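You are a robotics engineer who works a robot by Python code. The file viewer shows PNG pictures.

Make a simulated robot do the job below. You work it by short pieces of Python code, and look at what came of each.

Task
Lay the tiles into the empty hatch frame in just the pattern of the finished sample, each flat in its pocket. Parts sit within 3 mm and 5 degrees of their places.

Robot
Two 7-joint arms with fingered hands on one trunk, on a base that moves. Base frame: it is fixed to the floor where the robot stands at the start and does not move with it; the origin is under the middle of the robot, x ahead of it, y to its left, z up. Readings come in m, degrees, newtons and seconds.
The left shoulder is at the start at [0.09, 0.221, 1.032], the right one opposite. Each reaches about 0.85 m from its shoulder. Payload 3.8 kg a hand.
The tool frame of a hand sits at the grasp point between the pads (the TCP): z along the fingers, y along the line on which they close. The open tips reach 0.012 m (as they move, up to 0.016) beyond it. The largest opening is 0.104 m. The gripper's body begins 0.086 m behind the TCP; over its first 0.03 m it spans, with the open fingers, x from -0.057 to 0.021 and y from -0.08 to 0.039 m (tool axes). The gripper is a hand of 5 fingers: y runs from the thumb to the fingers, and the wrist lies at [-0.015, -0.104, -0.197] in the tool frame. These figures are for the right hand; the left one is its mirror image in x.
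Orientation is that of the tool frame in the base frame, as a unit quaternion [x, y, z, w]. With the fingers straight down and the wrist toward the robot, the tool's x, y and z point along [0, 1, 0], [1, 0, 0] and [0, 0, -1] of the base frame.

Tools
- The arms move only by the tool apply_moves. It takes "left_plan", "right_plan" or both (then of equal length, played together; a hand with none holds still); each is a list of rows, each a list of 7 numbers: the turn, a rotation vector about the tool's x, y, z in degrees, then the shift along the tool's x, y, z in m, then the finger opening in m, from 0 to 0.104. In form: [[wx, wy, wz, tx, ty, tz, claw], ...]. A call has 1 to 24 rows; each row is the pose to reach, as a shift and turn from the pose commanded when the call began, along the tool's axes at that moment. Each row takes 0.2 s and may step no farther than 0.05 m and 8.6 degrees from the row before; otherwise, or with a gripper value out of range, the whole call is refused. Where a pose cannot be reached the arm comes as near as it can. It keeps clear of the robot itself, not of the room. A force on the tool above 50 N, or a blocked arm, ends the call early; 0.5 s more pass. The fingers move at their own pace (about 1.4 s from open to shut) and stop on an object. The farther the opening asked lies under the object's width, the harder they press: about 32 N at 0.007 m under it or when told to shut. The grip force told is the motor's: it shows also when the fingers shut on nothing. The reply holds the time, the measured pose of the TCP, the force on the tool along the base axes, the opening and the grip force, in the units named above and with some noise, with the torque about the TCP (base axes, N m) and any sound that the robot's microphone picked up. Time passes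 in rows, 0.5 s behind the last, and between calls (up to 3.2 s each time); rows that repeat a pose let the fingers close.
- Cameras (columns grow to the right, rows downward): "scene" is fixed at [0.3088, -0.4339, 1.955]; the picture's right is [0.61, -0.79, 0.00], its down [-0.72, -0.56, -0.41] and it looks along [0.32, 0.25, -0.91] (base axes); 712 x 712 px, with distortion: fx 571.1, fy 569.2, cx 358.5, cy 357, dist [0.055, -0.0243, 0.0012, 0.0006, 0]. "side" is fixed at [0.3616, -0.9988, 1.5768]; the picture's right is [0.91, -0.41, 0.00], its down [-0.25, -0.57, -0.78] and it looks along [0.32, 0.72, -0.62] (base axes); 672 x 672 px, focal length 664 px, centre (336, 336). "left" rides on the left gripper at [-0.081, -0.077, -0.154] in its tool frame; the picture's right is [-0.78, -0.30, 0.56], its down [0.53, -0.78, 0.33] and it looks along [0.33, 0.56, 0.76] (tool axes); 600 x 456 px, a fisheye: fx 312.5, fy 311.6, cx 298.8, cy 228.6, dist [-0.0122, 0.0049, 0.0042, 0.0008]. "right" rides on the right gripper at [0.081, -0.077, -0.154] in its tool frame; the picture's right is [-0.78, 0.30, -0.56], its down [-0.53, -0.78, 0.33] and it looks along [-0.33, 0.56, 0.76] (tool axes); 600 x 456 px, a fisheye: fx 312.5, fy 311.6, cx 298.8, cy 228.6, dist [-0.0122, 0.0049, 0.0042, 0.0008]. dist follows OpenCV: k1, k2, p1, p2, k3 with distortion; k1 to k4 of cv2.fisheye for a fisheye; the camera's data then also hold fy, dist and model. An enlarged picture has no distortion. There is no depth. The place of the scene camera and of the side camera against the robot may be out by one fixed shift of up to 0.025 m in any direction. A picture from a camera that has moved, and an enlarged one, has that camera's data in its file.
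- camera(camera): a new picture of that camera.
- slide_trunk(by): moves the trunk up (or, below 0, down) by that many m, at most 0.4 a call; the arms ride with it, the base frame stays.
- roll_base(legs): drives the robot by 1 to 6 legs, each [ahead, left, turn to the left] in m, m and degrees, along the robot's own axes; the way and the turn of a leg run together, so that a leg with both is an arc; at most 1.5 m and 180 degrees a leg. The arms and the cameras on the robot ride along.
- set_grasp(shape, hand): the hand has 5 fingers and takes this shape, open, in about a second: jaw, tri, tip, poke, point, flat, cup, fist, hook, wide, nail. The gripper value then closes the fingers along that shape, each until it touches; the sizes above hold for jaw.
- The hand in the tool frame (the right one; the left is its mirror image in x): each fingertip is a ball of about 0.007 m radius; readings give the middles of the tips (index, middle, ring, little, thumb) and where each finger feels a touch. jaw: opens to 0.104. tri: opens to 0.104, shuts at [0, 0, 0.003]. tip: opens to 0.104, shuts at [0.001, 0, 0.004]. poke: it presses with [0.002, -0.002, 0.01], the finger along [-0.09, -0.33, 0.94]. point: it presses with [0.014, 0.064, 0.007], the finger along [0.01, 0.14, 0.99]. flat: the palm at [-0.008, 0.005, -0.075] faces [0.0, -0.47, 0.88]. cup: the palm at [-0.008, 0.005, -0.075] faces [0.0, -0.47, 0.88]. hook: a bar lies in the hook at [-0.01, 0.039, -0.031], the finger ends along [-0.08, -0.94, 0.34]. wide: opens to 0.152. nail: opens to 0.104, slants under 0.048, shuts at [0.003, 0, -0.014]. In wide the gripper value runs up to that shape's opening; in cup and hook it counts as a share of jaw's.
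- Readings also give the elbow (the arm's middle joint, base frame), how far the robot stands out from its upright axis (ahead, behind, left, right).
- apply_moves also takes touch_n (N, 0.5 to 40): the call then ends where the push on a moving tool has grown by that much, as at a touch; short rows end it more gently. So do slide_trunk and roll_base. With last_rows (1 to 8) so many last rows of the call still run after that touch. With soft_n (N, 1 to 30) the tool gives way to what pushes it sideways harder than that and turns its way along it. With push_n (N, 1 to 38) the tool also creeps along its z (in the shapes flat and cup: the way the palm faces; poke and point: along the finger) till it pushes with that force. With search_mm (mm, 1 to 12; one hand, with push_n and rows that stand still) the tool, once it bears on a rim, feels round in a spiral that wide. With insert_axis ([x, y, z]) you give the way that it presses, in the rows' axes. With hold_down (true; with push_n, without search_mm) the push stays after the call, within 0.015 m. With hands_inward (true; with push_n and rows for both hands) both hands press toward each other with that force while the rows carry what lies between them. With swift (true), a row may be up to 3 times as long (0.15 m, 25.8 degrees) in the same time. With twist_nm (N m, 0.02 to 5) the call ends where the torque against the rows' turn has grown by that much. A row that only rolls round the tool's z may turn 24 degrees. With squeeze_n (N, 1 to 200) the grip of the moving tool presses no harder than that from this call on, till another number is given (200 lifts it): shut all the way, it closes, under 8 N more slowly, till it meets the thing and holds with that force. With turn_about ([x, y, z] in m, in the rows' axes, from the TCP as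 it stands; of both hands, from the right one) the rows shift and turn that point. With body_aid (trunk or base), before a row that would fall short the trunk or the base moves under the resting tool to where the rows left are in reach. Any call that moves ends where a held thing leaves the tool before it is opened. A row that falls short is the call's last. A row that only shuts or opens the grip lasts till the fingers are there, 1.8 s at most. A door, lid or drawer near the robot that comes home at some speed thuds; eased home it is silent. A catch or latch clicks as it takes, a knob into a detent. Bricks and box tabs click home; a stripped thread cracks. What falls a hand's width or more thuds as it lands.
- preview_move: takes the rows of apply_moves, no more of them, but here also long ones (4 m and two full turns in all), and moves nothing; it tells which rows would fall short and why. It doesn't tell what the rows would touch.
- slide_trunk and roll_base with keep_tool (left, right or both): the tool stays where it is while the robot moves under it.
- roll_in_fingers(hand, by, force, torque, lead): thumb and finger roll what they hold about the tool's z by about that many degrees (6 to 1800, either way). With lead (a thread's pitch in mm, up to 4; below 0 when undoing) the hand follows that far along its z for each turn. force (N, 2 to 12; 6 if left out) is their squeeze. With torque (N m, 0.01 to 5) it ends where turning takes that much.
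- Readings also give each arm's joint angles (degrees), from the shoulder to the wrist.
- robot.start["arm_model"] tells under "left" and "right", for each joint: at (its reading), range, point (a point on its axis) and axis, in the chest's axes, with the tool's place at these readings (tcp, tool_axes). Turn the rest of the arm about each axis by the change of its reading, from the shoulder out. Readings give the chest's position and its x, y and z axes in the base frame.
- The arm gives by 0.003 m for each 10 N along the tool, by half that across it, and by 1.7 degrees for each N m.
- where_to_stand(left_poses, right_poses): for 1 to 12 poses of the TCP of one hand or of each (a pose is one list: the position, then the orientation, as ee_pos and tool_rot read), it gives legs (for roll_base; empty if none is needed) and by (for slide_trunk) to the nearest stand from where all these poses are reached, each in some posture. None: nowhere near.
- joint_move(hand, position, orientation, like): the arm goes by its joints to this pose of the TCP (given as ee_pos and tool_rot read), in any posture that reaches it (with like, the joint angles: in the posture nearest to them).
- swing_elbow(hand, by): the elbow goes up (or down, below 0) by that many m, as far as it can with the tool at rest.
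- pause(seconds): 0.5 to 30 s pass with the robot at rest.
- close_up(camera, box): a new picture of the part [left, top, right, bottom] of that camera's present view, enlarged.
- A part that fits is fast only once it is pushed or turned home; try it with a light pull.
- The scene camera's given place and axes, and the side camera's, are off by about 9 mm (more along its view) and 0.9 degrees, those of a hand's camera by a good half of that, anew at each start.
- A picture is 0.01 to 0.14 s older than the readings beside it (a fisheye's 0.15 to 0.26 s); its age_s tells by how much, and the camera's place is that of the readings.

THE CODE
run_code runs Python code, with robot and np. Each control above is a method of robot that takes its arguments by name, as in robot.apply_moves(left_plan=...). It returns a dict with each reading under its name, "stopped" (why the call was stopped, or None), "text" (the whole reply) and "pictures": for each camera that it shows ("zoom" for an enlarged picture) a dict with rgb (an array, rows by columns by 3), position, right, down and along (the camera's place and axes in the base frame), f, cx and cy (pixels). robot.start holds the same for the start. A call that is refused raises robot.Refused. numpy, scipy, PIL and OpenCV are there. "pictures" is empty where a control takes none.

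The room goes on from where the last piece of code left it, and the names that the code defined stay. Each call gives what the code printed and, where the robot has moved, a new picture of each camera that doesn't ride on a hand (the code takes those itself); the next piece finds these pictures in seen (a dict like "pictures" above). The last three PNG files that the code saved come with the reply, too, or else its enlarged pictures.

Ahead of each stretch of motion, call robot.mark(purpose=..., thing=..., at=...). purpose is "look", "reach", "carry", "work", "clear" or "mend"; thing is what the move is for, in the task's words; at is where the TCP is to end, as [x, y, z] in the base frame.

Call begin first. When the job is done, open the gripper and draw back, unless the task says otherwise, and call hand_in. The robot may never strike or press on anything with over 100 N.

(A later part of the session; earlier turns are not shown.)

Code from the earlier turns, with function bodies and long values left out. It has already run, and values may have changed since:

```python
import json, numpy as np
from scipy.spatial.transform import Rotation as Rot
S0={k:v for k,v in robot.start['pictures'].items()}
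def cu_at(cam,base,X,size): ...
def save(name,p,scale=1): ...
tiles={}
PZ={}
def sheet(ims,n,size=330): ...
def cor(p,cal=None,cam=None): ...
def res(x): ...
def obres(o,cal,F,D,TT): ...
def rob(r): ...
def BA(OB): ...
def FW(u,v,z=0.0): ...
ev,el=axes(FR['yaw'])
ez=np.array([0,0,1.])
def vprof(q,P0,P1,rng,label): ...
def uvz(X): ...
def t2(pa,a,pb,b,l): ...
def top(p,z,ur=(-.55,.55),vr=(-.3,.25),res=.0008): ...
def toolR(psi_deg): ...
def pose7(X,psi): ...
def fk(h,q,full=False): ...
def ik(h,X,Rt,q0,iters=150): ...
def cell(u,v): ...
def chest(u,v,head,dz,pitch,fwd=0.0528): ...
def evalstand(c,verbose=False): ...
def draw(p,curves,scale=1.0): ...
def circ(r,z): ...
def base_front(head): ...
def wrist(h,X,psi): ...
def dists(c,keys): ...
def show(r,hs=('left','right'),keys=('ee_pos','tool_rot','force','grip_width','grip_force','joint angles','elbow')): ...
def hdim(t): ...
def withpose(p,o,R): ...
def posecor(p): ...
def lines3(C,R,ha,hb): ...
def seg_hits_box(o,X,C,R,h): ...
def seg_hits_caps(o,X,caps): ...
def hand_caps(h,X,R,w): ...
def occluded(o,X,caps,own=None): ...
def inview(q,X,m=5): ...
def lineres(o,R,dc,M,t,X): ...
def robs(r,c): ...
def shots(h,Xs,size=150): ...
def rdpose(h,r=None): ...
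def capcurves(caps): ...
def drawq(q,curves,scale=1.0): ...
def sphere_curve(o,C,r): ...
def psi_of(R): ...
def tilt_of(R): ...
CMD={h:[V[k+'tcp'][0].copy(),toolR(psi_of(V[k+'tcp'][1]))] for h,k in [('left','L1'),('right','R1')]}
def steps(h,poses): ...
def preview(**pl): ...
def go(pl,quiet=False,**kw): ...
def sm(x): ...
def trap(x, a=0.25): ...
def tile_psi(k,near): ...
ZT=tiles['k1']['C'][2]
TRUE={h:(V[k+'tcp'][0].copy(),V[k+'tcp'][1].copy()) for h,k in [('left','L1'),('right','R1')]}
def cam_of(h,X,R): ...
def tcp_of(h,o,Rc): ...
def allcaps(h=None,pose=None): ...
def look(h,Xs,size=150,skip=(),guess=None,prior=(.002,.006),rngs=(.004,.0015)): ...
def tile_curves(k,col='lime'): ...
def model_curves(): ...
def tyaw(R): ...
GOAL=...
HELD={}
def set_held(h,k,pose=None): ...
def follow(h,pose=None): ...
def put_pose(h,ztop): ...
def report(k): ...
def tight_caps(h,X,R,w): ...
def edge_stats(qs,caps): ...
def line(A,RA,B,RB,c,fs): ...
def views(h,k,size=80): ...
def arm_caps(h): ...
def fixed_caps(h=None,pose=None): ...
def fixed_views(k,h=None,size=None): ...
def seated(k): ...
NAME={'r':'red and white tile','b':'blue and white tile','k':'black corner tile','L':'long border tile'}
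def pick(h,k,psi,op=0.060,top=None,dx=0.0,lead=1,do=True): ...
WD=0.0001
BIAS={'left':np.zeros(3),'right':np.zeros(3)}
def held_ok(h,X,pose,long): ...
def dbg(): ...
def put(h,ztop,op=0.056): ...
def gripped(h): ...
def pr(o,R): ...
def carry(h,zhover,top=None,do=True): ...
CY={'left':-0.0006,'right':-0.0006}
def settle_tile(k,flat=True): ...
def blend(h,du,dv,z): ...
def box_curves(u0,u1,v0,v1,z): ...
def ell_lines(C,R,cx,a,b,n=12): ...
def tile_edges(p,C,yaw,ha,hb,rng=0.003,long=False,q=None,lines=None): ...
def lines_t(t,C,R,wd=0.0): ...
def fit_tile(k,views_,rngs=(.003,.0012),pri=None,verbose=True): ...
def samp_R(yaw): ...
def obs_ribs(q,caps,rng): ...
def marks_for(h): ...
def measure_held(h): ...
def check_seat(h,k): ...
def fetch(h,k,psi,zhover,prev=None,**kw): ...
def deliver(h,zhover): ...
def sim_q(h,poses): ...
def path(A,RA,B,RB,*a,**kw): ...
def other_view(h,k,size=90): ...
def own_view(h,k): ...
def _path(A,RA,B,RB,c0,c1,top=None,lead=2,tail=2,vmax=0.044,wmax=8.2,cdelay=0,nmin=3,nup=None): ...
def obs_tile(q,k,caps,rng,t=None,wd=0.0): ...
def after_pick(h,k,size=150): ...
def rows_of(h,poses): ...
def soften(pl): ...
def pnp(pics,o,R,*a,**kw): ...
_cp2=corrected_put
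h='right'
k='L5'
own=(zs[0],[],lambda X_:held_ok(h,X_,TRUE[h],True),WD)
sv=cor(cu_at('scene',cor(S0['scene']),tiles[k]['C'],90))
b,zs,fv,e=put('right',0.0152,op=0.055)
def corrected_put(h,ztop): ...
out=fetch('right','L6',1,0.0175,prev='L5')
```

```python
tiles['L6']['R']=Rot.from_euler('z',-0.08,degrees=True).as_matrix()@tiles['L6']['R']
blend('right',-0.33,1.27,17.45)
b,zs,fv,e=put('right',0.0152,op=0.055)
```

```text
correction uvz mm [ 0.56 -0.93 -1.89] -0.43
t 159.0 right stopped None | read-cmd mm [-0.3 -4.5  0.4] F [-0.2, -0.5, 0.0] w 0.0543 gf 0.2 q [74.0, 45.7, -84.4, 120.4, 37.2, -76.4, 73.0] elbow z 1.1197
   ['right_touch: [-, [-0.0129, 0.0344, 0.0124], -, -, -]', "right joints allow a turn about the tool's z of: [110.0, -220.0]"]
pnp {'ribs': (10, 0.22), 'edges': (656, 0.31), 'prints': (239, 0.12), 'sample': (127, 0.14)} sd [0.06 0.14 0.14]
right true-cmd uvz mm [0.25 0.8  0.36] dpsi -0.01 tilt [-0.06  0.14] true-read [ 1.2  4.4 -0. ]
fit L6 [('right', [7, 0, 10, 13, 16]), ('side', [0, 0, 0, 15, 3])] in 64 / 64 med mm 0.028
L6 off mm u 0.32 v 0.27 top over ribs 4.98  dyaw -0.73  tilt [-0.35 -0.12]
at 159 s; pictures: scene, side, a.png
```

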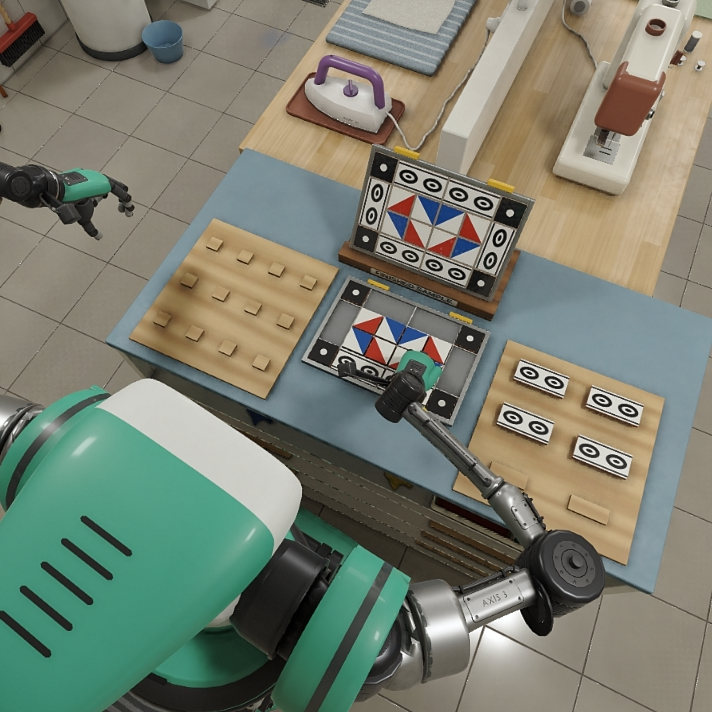

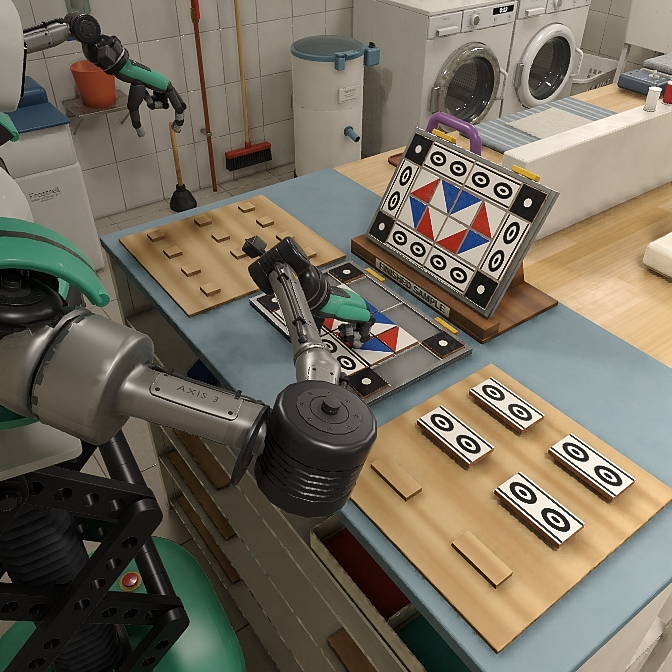

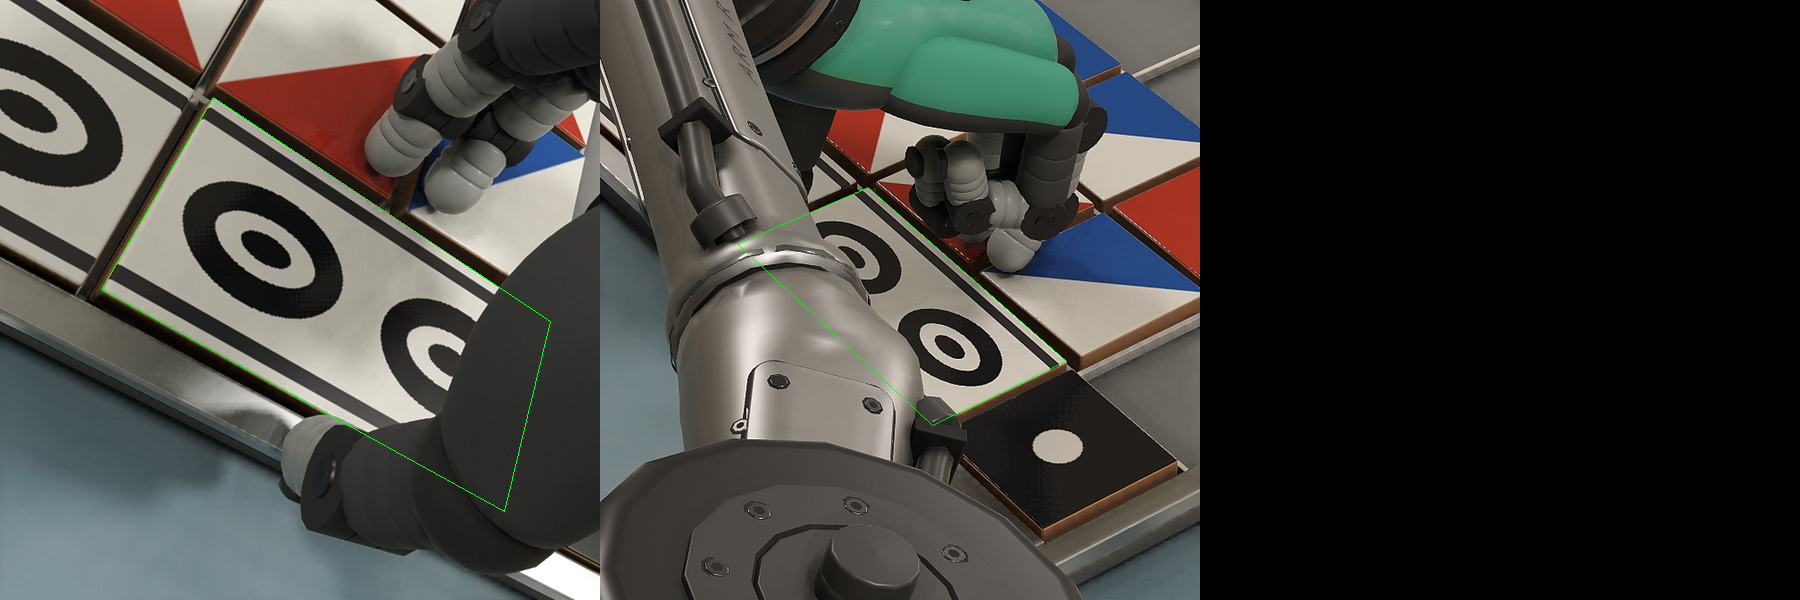

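```python
def carry(h,zhover,top=None,do=True):
    k=HELD[h][0]; HELD[h][1][1]-=0.00015; B,RB=put_pose(h,zhover); B=B-BIAS[h]
    pl=soften(path(*CMD[h],B,RB,0.0,0.0,top=top or ZT+0.045,lead=1,tail=2))
    pv=preview(**{h:pl}).split('\n')[0]; print(k,len(pl),np.round(steps(h,pl),3),'psi',round(psi_of(RB),1),pv)
    if not do or not pv.startswith('every row is in reach'): return pl
    robot.mark(purpose='carry',thing=NAME[k[0]],at=(B-[0,0,.003]).round(3).tolist())
    r=go({h:pl}); follow(h); return r
def corrected_put(h,ztop):
    B,RB=_cp2(h,ztop); return B+RB[:,1]*0.0002,RB
BIAS['right']=0.0006*ev+0.0002*ez
out=fetch('right','L1',1,0.018,prev='L6')
```

```text
L1 14 [0.041 0.215] every row is in reach
t 163.3 right stopped None | read-cmd mm [-0.5 -5.  -1. ] F [0.7, -1.3, 0.4] w 0.044 gf 7.8 q [75.4, 56.0, -78.1, 83.5, 64.6, -50.1, 25.5] elbow z 1.1413
   ['right_touch: [[0.0091, 0.0225, 0.0039], [-0.008, 0.0235, 0.0039], -, -, [0.0004, -0.0246, 0.0026]]', "right joints allow a turn about the tool's z of: [120.0, -70.0]"]
pnp {'ribs': (1, 0.36), 'edges': (50, 0.2), 'prints': (16, 0.15)} sd [0.51 0.61 0.2 ]
right true-cmd uvz mm [ 0.1  -0.03 -0.09] dpsi 0.21 tilt [ 0.01 -0.14] true-read [0.5 4.9 0.9]
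fit L1 [('right', [7, 0, 10, 14, 16])] in 47 / 47 med mm 0.017
tile moved mm [-0.37 -0.46  0.13] -0.43 in hand [-0.27 -0.43  2.08]
fit L6 [('side', [7, 0, 24, 21, 22]), ('scene', [7, 7, 24, 24, 24])] in 143 / 160 med mm 0.075
L6 off mm u 0.20 v 0.35 top over ribs 4.91  dyaw -0.64  tilt [ 0.06 -0.19]
L1 16 [0.04  0.063] psi 0.6 every row is in reach
t 167.0 right stopped None | read-cmd mm [ 0.2 -4.4 -1.6] F [0.3, 0.4, -1.2] w 0.0435 gf 8.0 q [80.4, 12.2, -84.2, 72.4, 44.2, -67.1, 59.9] elbow z 1.1289
   ['right_touch: [[0.009, 0.0231, 0.0038], [-0.0088, 0.0228, 0.0047], -, -, [-0.0004, -0.0248, 0.0032]]', "right joints allow a turn about the tool's z of: [60.0, -80.0]"]
pnp {'ribs': (14, 0.74), 'edges': (423, 0.77), 'prints': (141, 0.12), 'sample': (167, 0.29)} sd [0.08 0.1  0.1 ]
right true-cmd uvz mm [ 0.35  0.32 -0.01] dpsi 0.21 tilt [-0.08 -0.04] true-read [0.2 4.2 1.6]
fit L1 [('right', [7, 0, 10, 14, 16])] in 47 / 47 med mm 0.015
L1 off mm u 0.11 v -0.21 top over ribs 17.67  dyaw 0.01  tilt [0.29 0.16]
fit L1 [('right', [7, 0, 10, 14, 16]), ('side', [0, 7, 2, 11, 15])] in 81 / 82 med mm 0.041
in hand mm [-0.12 -0.21  2.56] was [-0.27 -0.58  2.08]
L1 off mm u 0.20 v 0.09 top over ribs 17.31  dyaw 0.35  tilt [ 0.47 -0.03]
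at 167 s; pictures: scene, side, a.png
```

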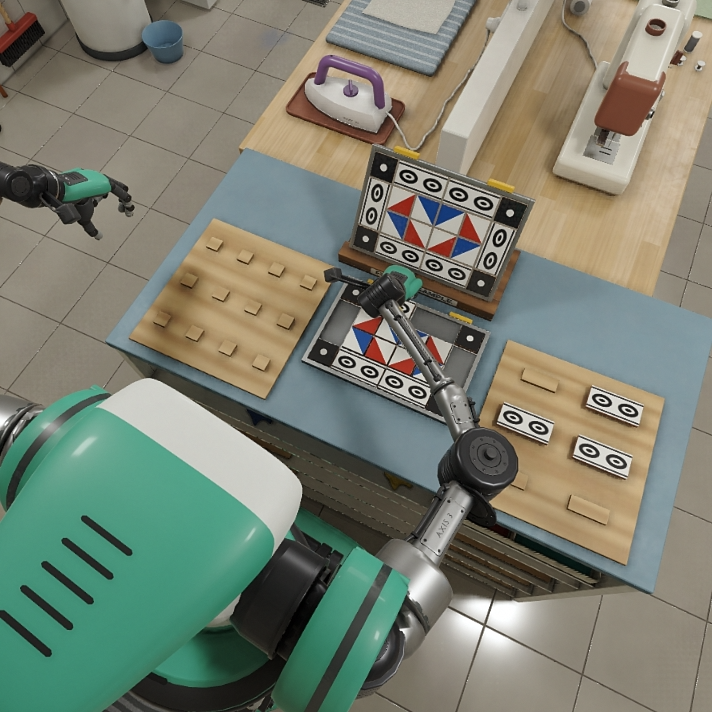

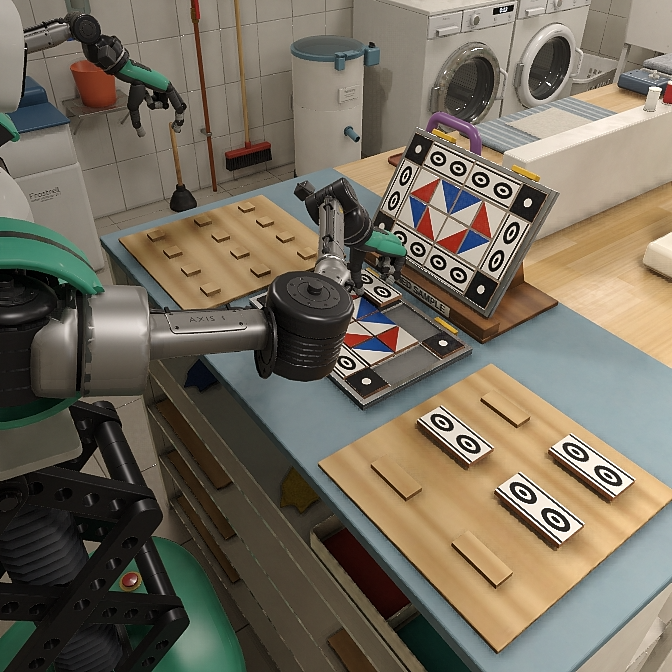

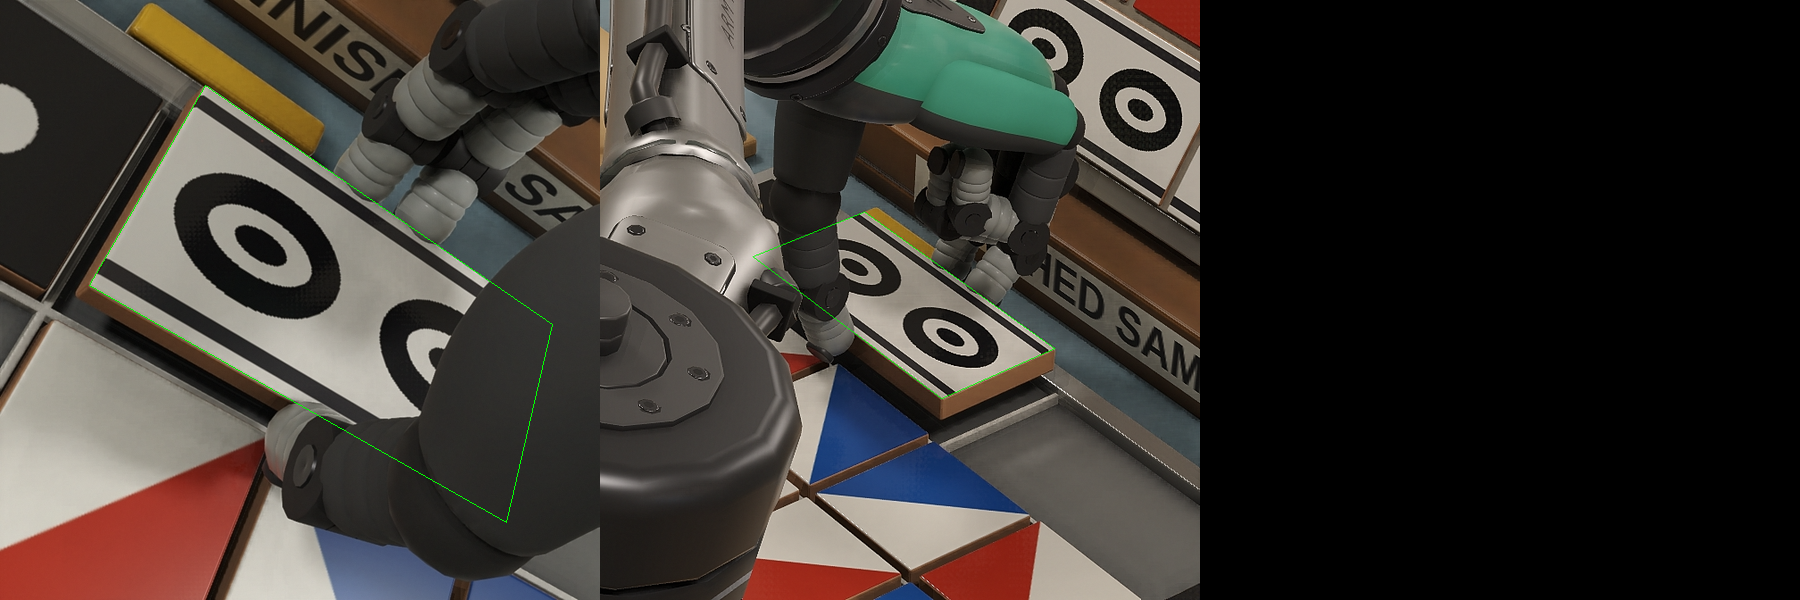

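```python
def setyaw(k,dy):
    t=tiles[k]; cur=(tyaw(t['R'])-GOAL[k][2]+180)%360-180; t['R']=Rot.from_euler('z',dy-cur,degrees=True).as_matrix()@t['R']
setyaw('L1',0.05); blend('right',0.15,-0.05,17.5)
b,zs,fv,e=put('right',0.0149,op=0.055)
```

```text
correction uvz mm [-0.08  0.24 -2.81] -0.05
t 168.7 right stopped None | read-cmd mm [ 0.1 -3.2 -0.8] F [-0.2, 0.1, 0.4] w 0.0541 gf 0.1 q [80.2, 12.0, -84.3, 72.0, 44.0, -66.8, 59.9] elbow z 1.1281
   ["right joints allow a turn about the tool's z of: [60.0, -80.0]"]
pnp {'edges': (405, 0.74), 'prints': (133, 0.13), 'sample': (174, 0.34)} sd [0.07 0.09 0.09]
right true-cmd uvz mm [0.37 0.66 0.49] dpsi 0.24 tilt [-0.04 -0.01] true-read [0.6 2.9 1.3]
fit L1 [('right', [7, 0, 10, 14, 16]), ('side', [0, 7, 1, 24, 14])] in 92 / 93 med mm 0.016
L1 off mm u 0.01 v 0.07 top over ribs 4.85  dyaw 0.80  tilt [-0.09 -0.12]
at 169 s; pictures: scene, side, a.png
```

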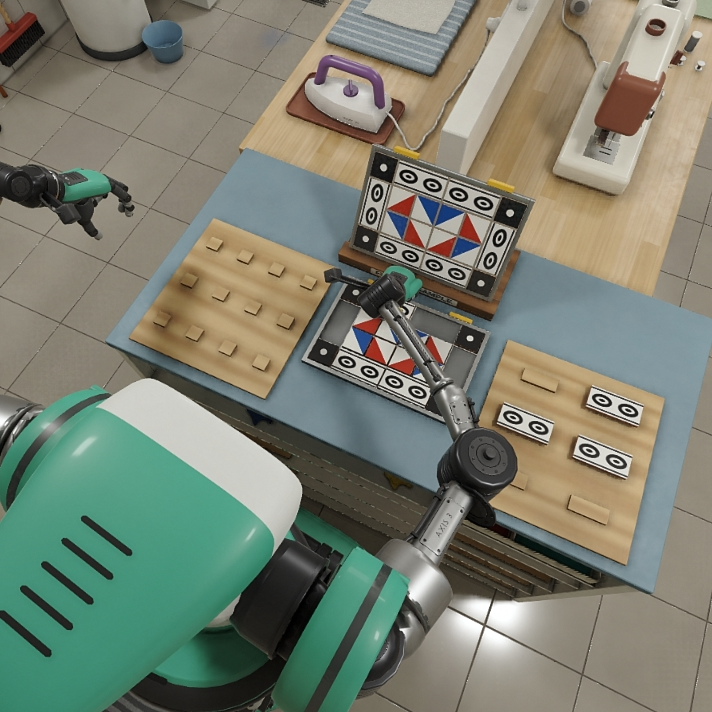

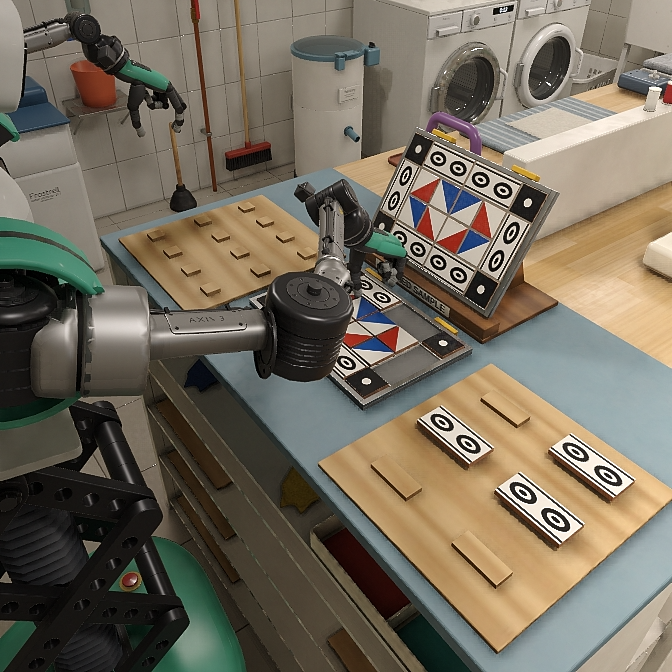

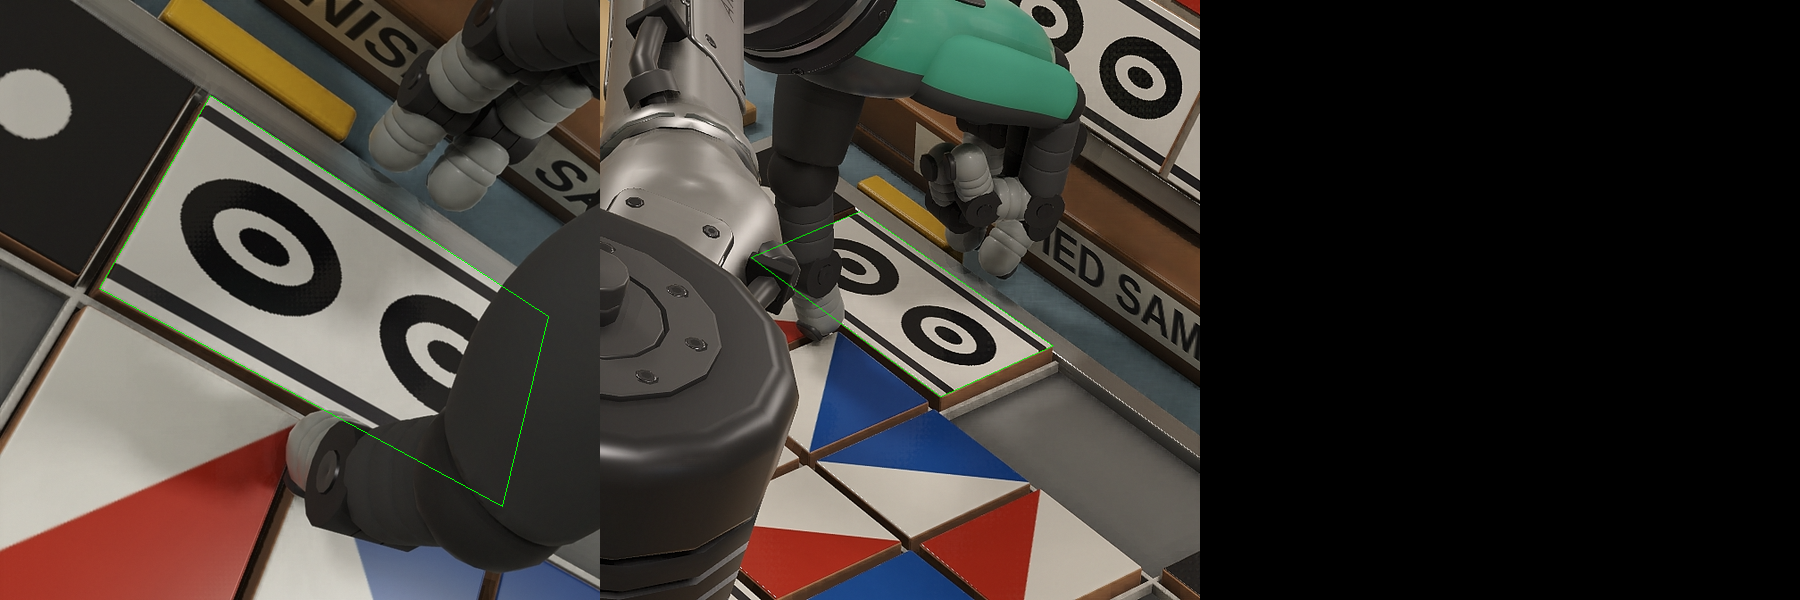

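```python
out=fetch('right','L2',1,0.018,prev='L1')
```

```text
L2 19 [0.042 0.051] every row is in reach
t 174.0 right stopped None | read-cmd mm [-1.5 -4.6 -0.9] F [-0.4, -0.3, -0.6] w 0.0435 gf 8.0 q [74.0, 56.8, -72.6, 59.7, 85.1, -47.3, -7.7] elbow z 1.1421
   ['right_touch: [[0.0096, 0.0241, 0.0037], [-0.0094, 0.0231, 0.0034], -, -, [-0.0001, -0.0249, 0.0032]]', "right joints allow a turn about the tool's z of: [100.0, -30.0]"]
no landmarks; commanded pose used
right true-cmd uvz mm [ 0. -0.  0.] dpsi 0.0 tilt [ 0. -0.] true-read [1.5 4.6 0.9]
fit L2 [('right', [7, 0, 10, 14, 16])] in 47 / 47 med mm 0.024
tile moved mm [ 0.18 -0.08  0.38] -0.42 in hand [-0.12  0.15  1.92]
fit L1 [('side', [7, 7, 24, 24, 24]), ('scene', [7, 7, 24, 24, 24])] in 169 / 172 med mm 0.044
L1 off mm u -0.05 v -0.01 top over ribs 4.92  dyaw 0.95  tilt [ 0.07 -0.15]
L2 17 [0.04  0.079] psi 0.4 every row is in reach
t 177.8 right stopped None | read-cmd mm [ 0.5 -4.3 -0.1] F [0.6, 0.4, -0.6] w 0.0431 gf 7.9 q [78.9, 27.9, -82.1, 81.7, 46.7, -64.1, 54.0] elbow z 1.1286
   ['right_touch: [[0.0091, 0.0223, 0.004], [-0.0088, 0.023, 0.0044], -, -, [0.0003, -0.0254, 0.0026]]', "right joints allow a turn about the tool's z of: [80.0, -90.0]"]
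pnp {'ribs': (28, 0.56), 'edges': (538, 0.69), 'prints': (208, 0.3), 'sample': (156, 0.25)} sd [0.06 0.11 0.05]
right true-cmd uvz mm [ 0.38  0.88 -0.45] dpsi -0.15 tilt [ 0.08 -0.06] true-read [ 0.4  4.1 -0.4]
fit L2 [('right', [7, 0, 10, 14, 16])] in 47 / 47 med mm 0.026
L2 off mm u 0.73 v -0.31 top over ribs 17.35  dyaw -0.35  tilt [0.21 0.29]
fit L2 [('right', [7, 0, 10, 14, 16]), ('side', [2, 7, 11, 12, 16])] in 80 / 95 med mm 0.065
in hand mm [-0.38 -0.73  2.03] was [-0.12  0.    1.92]
L2 off mm u 0.65 v -0.46 top over ribs 17.23  dyaw -0.51  tilt [0.59 0.17]
at 178 s; pictures: scene, side, a.png
```

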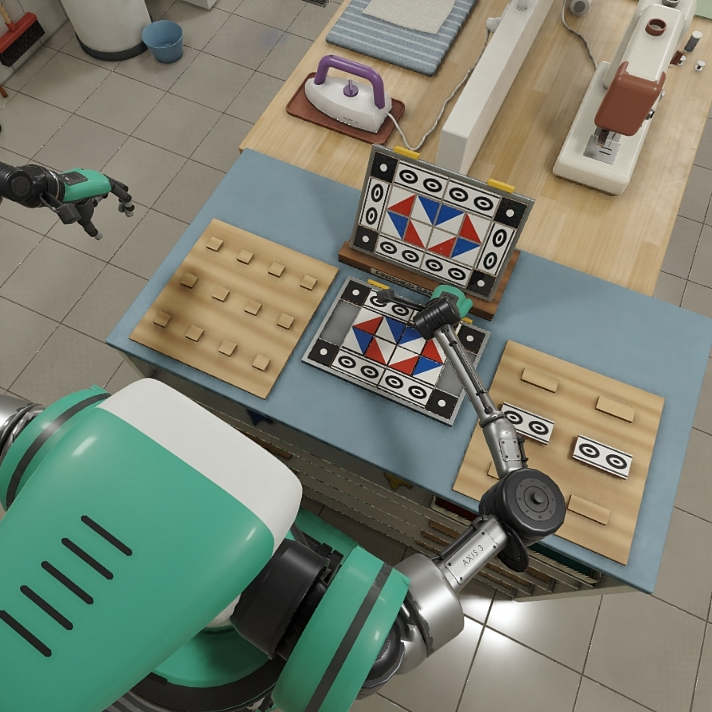

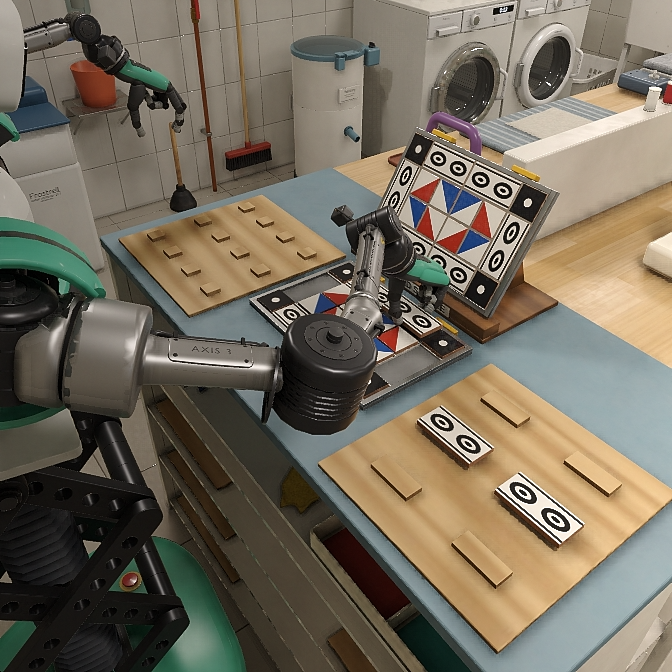

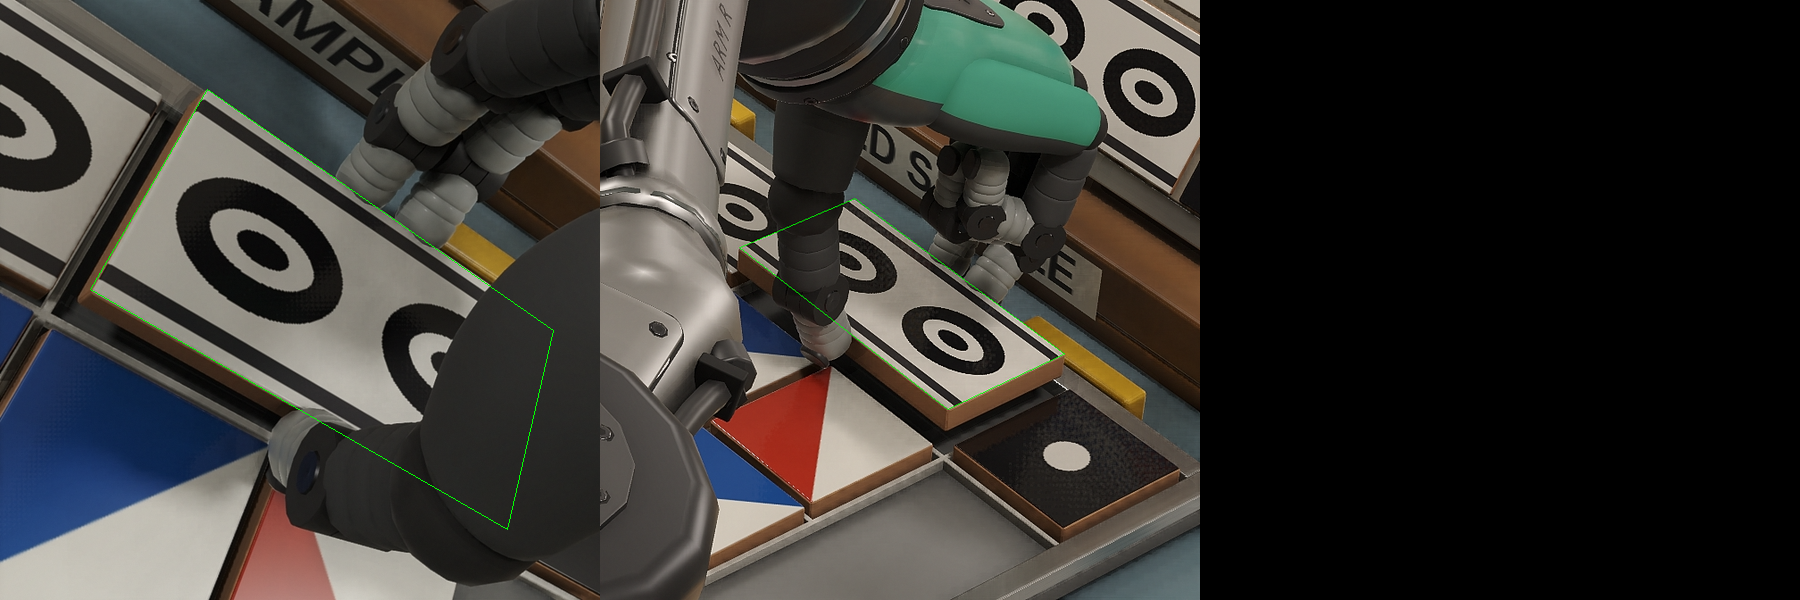

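```python
setyaw('L2',-0.38); blend('right',0.68,-0.4,17.3)
b,zs,fv,e=put('right',0.0152,op=0.055)
```

```text
correction uvz mm [-0.6   0.62 -2.75] 0.38
t 179.7 right stopped None | read-cmd mm [-0.2 -4.8  0.4] F [-0.3, 0.9, 0.8] w 0.0549 gf 0.1 q [78.7, 27.8, -82.1, 81.3, 46.7, -63.5, 53.4] elbow z 1.1265
   ["right joints allow a turn about the tool's z of: [80.0, -90.0]"]
pnp {'edges': (548, 0.58), 'prints': (210, 0.22), 'sample': (156, 0.28)} sd [0.06 0.11 0.05]
right true-cmd uvz mm [ 0.42 -0.07  0.11] dpsi -0.03 tilt [ 0.1  -0.04] true-read [ 0.3  4.3 -0.3]
fit L2 [('right', [7, 0, 10, 13, 16]), ('side', [1, 7, 13, 22, 18])] in 105 / 107 med mm 0.032
L2 off mm u 0.69 v 0.31 top over ribs 4.82  dyaw -0.78  tilt [-0.05 -0.17]
at 180 s; pictures: scene, side, a.png
```

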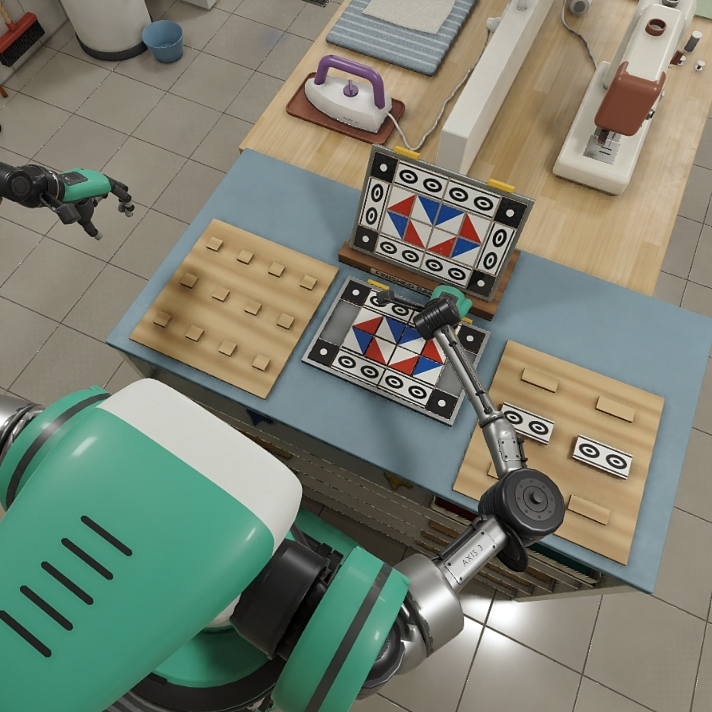

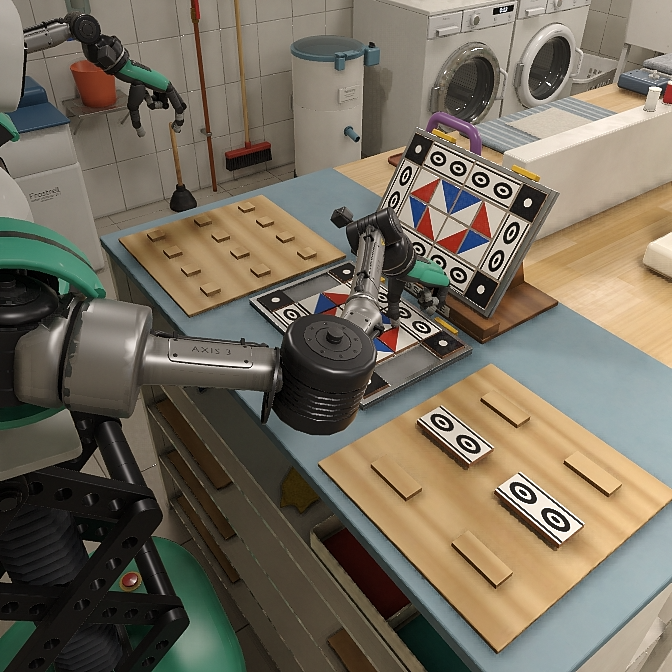

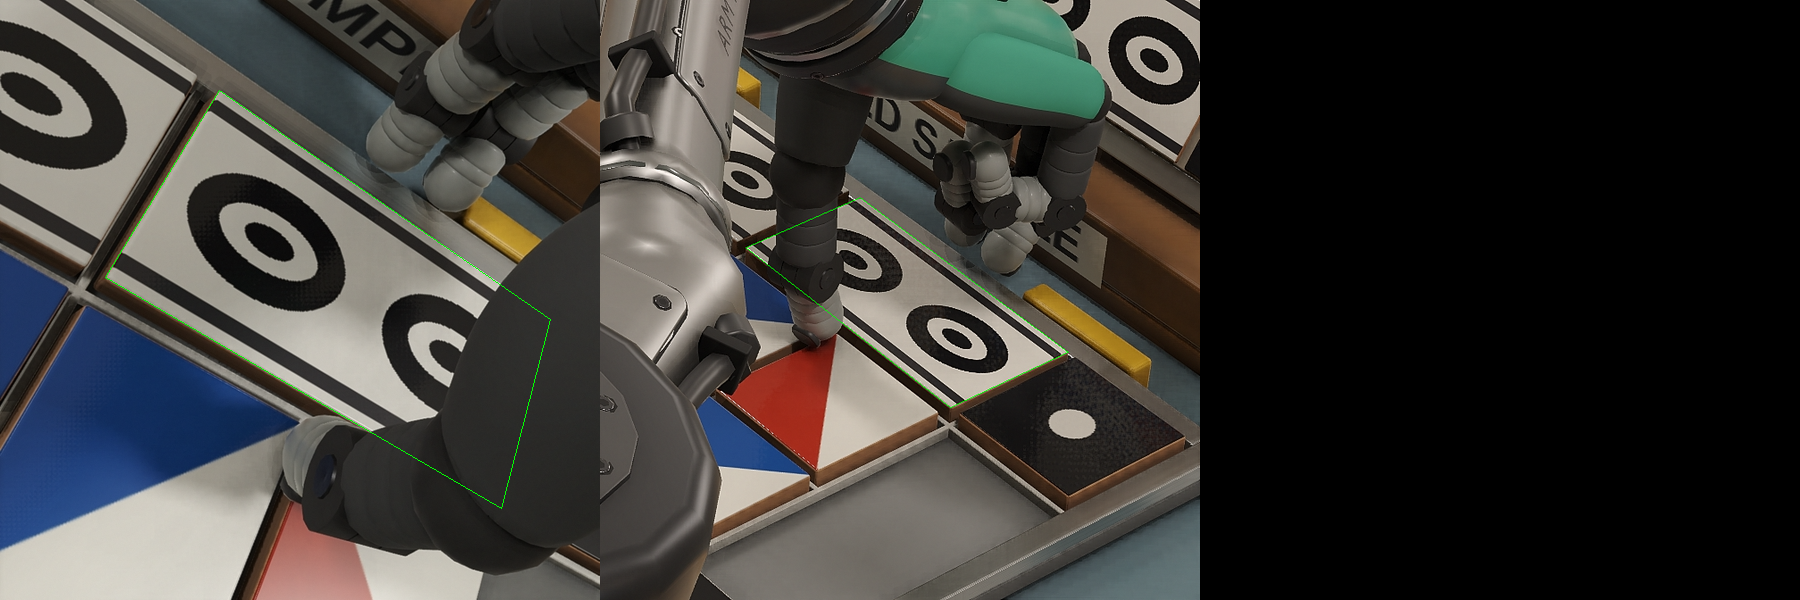

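```python
out=fetch('right','L3',1,0.018,prev='L2')
```

```text
L3 14 [0.041 0.057] every row is in reach
t 184.0 right stopped None | read-cmd mm [-0.1 -4.1 -1.1] F [-0.3, -0.3, 0.3] w 0.0439 gf 7.9 q [70.4, 74.9, -78.4, 109.3, 58.3, -48.7, 36.9] elbow z 1.1622
   ['right_touch: [[0.0096, 0.0233, 0.0047], [-0.008, 0.0239, 0.0043], -, -, [0.0004, -0.0251, 0.0036]]', "right joints allow a turn about the tool's z of: [150.0, -180.0]"]
pnp {'ribs': (5, 0.22), 'edges': (140, 0.49), 'prints': (49, 0.16)} sd [0.32 0.35 0.6 ]
right true-cmd uvz mm [-0.27  0.17 -0.65] dpsi 0.12 tilt [0.09 0.15] true-read [0.3 4.4 0.5]
fit L3 [('right', [7, 0, 10, 14, 16])] in 47 / 47 med mm 0.023
tile moved mm [ 0.27  0.08 -0.04] -0.49 in hand [-0.25  0.11  1.69]
fit L2 [('side', [7, 0, 3, 9, 7]), ('scene', [7, 7, 24, 24, 24])] in 110 / 112 med mm 0.059
L2 off mm u 0.65 v 0.22 top over ribs 4.93  dyaw -0.70  tilt [ 0.04 -0.13]
L3 19 [0.037 7.777] psi 90.6 every row is in reach
t 188.4 right stopped None | read-cmd mm [-0.3 -3.1 -0.3] F [0.4, 0.1, -2.0] w 0.0428 gf 8.3 q [78.7, 6.0, -78.2, 57.4, 99.9, -65.3, -53.3] elbow z 1.1247
   ['right_touch: [[0.0089, 0.0232, 0.0044], [-0.0091, 0.023, 0.0037], -, -, [-0.0008, -0.0247, 0.003]]', "right joints allow a turn about the tool's z of: [160.0, -20.0]"]
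pnp {'ribs': (37, 0.12), 'edges': (449, 0.55), 'prints': (171, 0.15)} sd [0.15 0.31 0.12]
right true-cmd uvz mm [ 0.95  0.87 -0.49] dpsi -0.07 tilt [-0.04 -0.25] true-read [ 1.4  2.4 -0.1]
fit L3 [('right', [7, 0, 9, 8, 16])] in 34 / 40 med mm 0.031
L3 off mm u 1.61 v 1.05 top over ribs 17.04  dyaw 1.14  tilt [-0.07  0.6 ]
fit L3 [('right', [7, 0, 9, 13, 16]), ('scene', [7, 0, 8, 8, 13])] in 66 / 81 med mm 0.074
in hand mm [-1.04 -0.55  1.71] was [-0.25 -0.04  1.69]
L3 off mm u 1.45 v 1.05 top over ribs 17.29  dyaw 1.36  tilt [0.67 0.8 ]
at 188 s; pictures: scene, side, a.png
```

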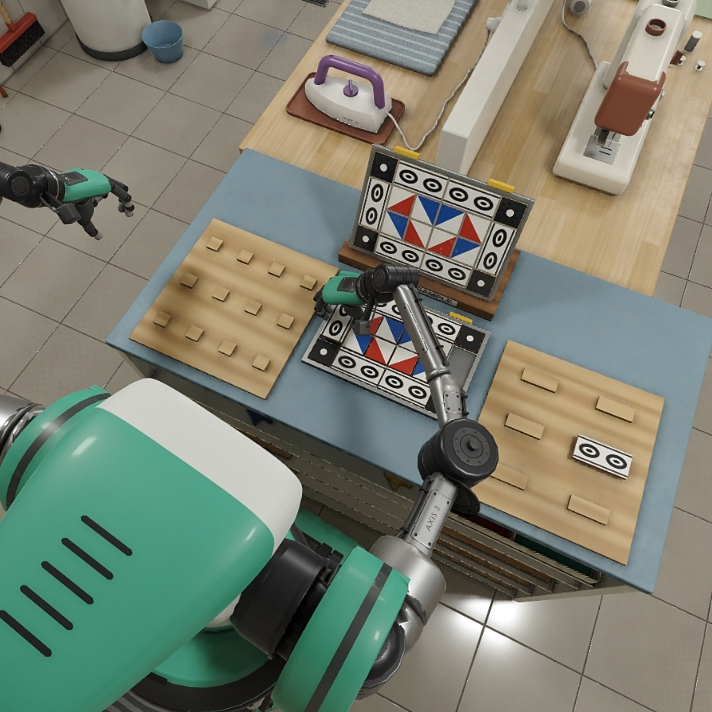

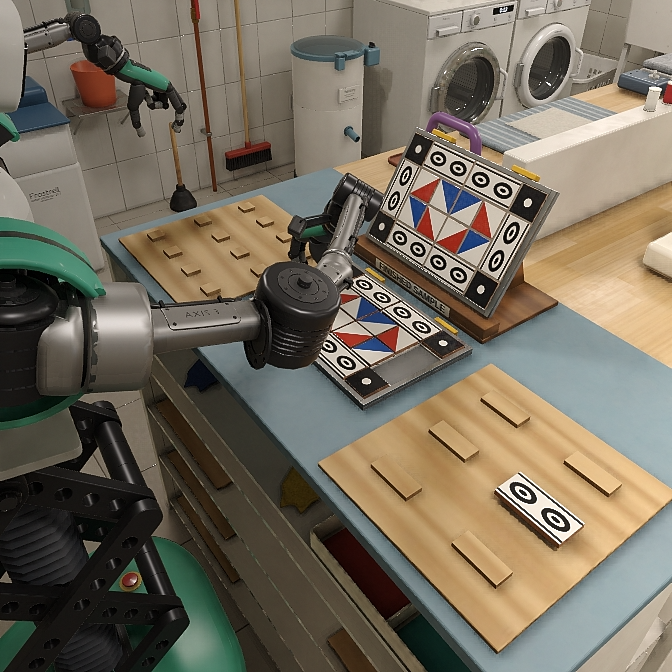

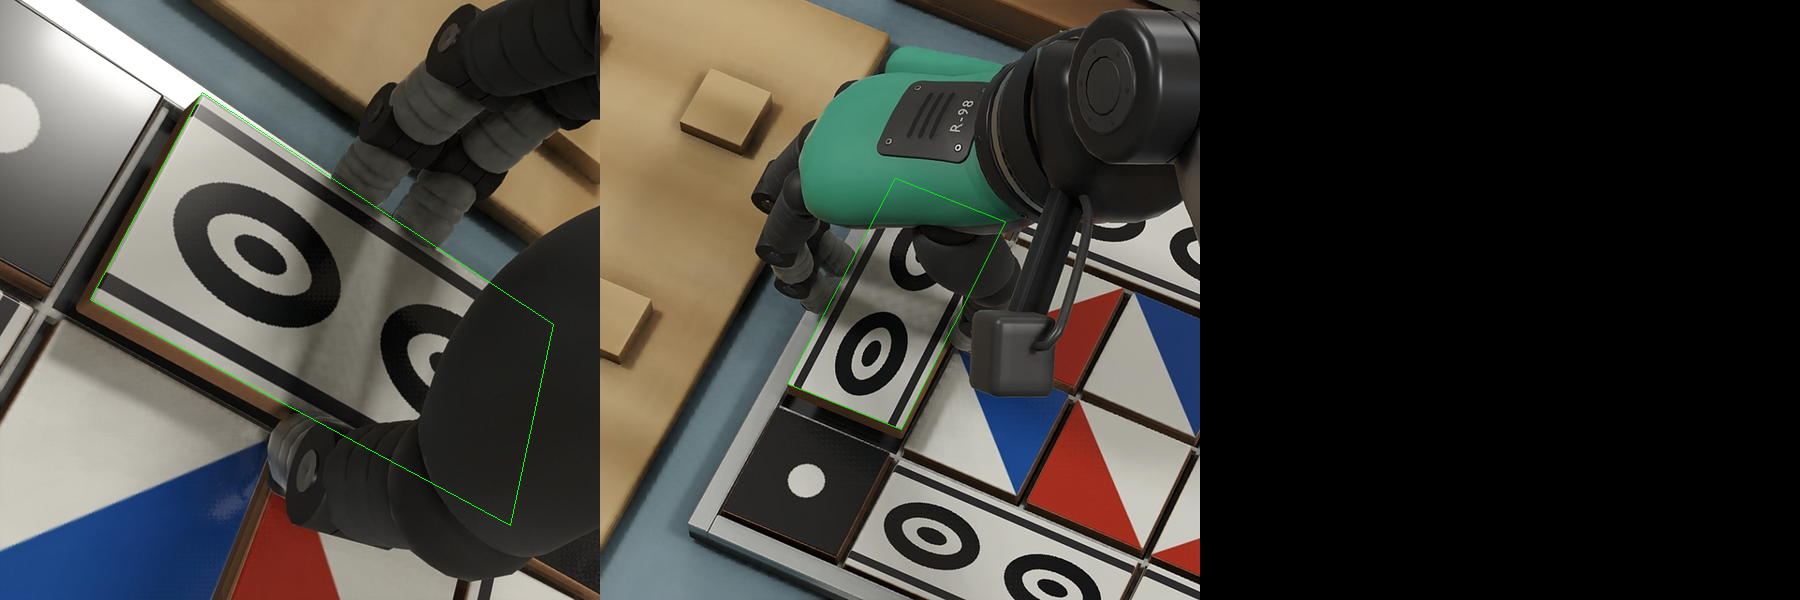

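```python
_lt=lines_t; STR=[0.018]
def lines_t(t,C,R,wd=0.0):
    L=_lt(t,C,R,wd)
    if t['long']:
        Ct=C+R[:,2]*0.00028
        L=L+[(Ct+R[:,1]*sg*STR[0],R[:,0],-R[:,1]*sg,0.048) for sg in (1,-1)]
    return L
t=tiles['L4']; offs=[]
for cam in ('scene','side'):
    e_=tile_edges(None,None,None,*hdim(t),.0015,True,q=cor(PZ[(cam,'L4')]),lines=lines_t(t,t['C'],t['R']))
    o_=[np.median([a[2] for a in e_ if a[0]==j]) for j in (28,29)]; print(cam,np.array(o_)*1e3); offs+=o_
STR[0]-=np.mean(offs); print(STR)
b,zs,fv,e=out; h='right'; k='L3'
own=(zs[0],[],lambda X_:held_ok(h,X_,TRUE[h],True),WD)
tiles[k]['C'],tiles[k]['R']=fit_tile(k,[own],(.0015,.001),pri=(.002,.001,.012)); report(k)
tiles[k]['C'],tiles[k]['R']=fit_tile(k,[own]+fv,(.0015,.001),pri=(.002,.001,.012)); report(k); dbg()
```

```text
scene [-0.0818 -0.1684]
side [-0.1302 -0.099 ]
[np.float64(0.018119849123821304)]
fit L3 [('right', [7, 0, 9, 6, 41])] in 59 / 63 med mm 0.024
L3 off mm u 1.57 v 1.07 top over ribs 16.87  dyaw 1.16  tilt [0.33 0.89]
fit L3 [('right', [7, 0, 9, 5, 41]), ('scene', [7, 0, 8, 7, 39])] in 108 / 123 med mm 0.053
L3 off mm u 1.17 v 1.42 top over ribs 16.16  dyaw 1.31  tilt [0.7  1.06]
right {0: [-0.27, -0.27, -0.27, -0.26, -0.25, -0.24, -0.23], 2: [0.05, 0.04, 0.03, 0.02, 0.02, 0.01, 0.01, 0.01, 0.01], 3: [-0.49, -0.51, -0.53, -0.52, 0.11], 4: [-0.31], 5: [-0.14], 6: [-0.05], 7: [-0.01], 8: [0.0], 9: [-0.0], 10: [0.02], 11: [0.08], 12: [0.06], 13: [-0.03], 14: [-0.16], 15: [-0.34], 16: [0.0], 17: [0.02], 26: [0.05], 27: [0.01], 28: [0.07, 0.07, 0.07, 0.07, 0.07, 0.06, 0.06, 0.05, 0.04], 29: [0.06, 0.07, 0.06, 0.05, 0.04, 0.04, 0.03, 0.02, 0.02, 0.01, -0.0, -0.01, -0.02, -0.02, -0.02, -0.02]}
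scene {0: [-0.03, 0.0, 0.02, 0.06, 0.08, 0.09, 0.13], 2: [0.02, 0.04, 0.03, 0.0, 0.01, 0.04, 0.04, 0.0], 3: [0.05, 0.09, 0.1, 0.08, 0.04, 0.05, 0.01], 4: [0.08], 5: [0.14], 6: [0.11], 7: [0.04], 8: [-0.08], 9: [-0.21], 10: [-0.22], 11: [-0.13], 12: [-0.08], 13: [-0.02], 14: [-0.0], 15: [0.01], 26: [0.09], 28: [-0.07, -0.08, -0.06, -0.05, -0.06, -0.05, -0.05, -0.05, -0.06, -0.05, -0.05], 29: [-0.03, -0.03, -0.05, -0.05, -0.04, -0.05, -0.05, -0.06, -0.07, -0.08, -0.07, -0.08, -0.09, -0.08, -0.08]}
at 188 s; pictures: none, as the robot has not moved
```

```python
setyaw('L3',1.22); blend('right',1.42,1.15,16.9)
def put(h,ztop,op=0.056):
    k=HELD[h][0]; B,RB=corrected_put(h,ztop)
    print('correction uvz mm',((uvz(B)-uvz(CMD[h][0]))*1e3).round(2),round(psi_of(RB)-psi_of(CMD[h][1]),2))
    big=np.linalg.norm((B-CMD[h][0])[:2])>.0013
    pl=line(*CMD[h],B,RB,0.0,[(.9,.4),(1,.85),(1,1)] if big else [(1,.7),(1,1)])+[(B,RB,op)]
    robot.mark(purpose='carry',thing=NAME[k[0]],at=B.round(3).tolist())
    r=go({h:pl}); del HELD[h]
    b,zs,fv,e=check_seat(h,k); tiles[k]['state']='laid'
    save('a',sheet([drawq(zs[0],tile_curves(k))]+[drawq(v[0],tile_curves(k)) for v in fv],3,600))
    return b,zs,fv,e
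BIAS['right'][2]=0.0
b,zs,fv,e=put('right',0.0153,op=0.055)
```

```text
correction uvz mm [-1.54 -0.99 -2.09] -1.22
t 190.5 right stopped None | read-cmd mm [ 0.8 -2.6 -0.5] F [-0.3, 0.2, 0.0] w 0.0554 gf 0.1 q [78.5, 6.2, -78.5, 58.2, 99.3, -64.4, -51.8] elbow z 1.123
   ["right joints allow a turn about the tool's z of: [150.0, -20.0]"]
pnp {'ribs': (17, 0.16), 'edges': (429, 0.41), 'prints': (248, 0.1)} sd [0.11 0.27 0.09]
right true-cmd uvz mm [ 0.32  1.   -0.32] dpsi 0.16 tilt [-0.01 -0.25] true-read [0.2 2.5 0.1]
fit L3 [('right', [7, 0, 9, 8, 41]), ('scene', [7, 0, 7, 17, 40])] in 134 / 136 med mm 0.031
L3 off mm u 0.12 v 0.11 top over ribs 4.67  dyaw -0.09  tilt [ 0.25 -0.16]
at 190 s; pictures: scene, side, a.png
```

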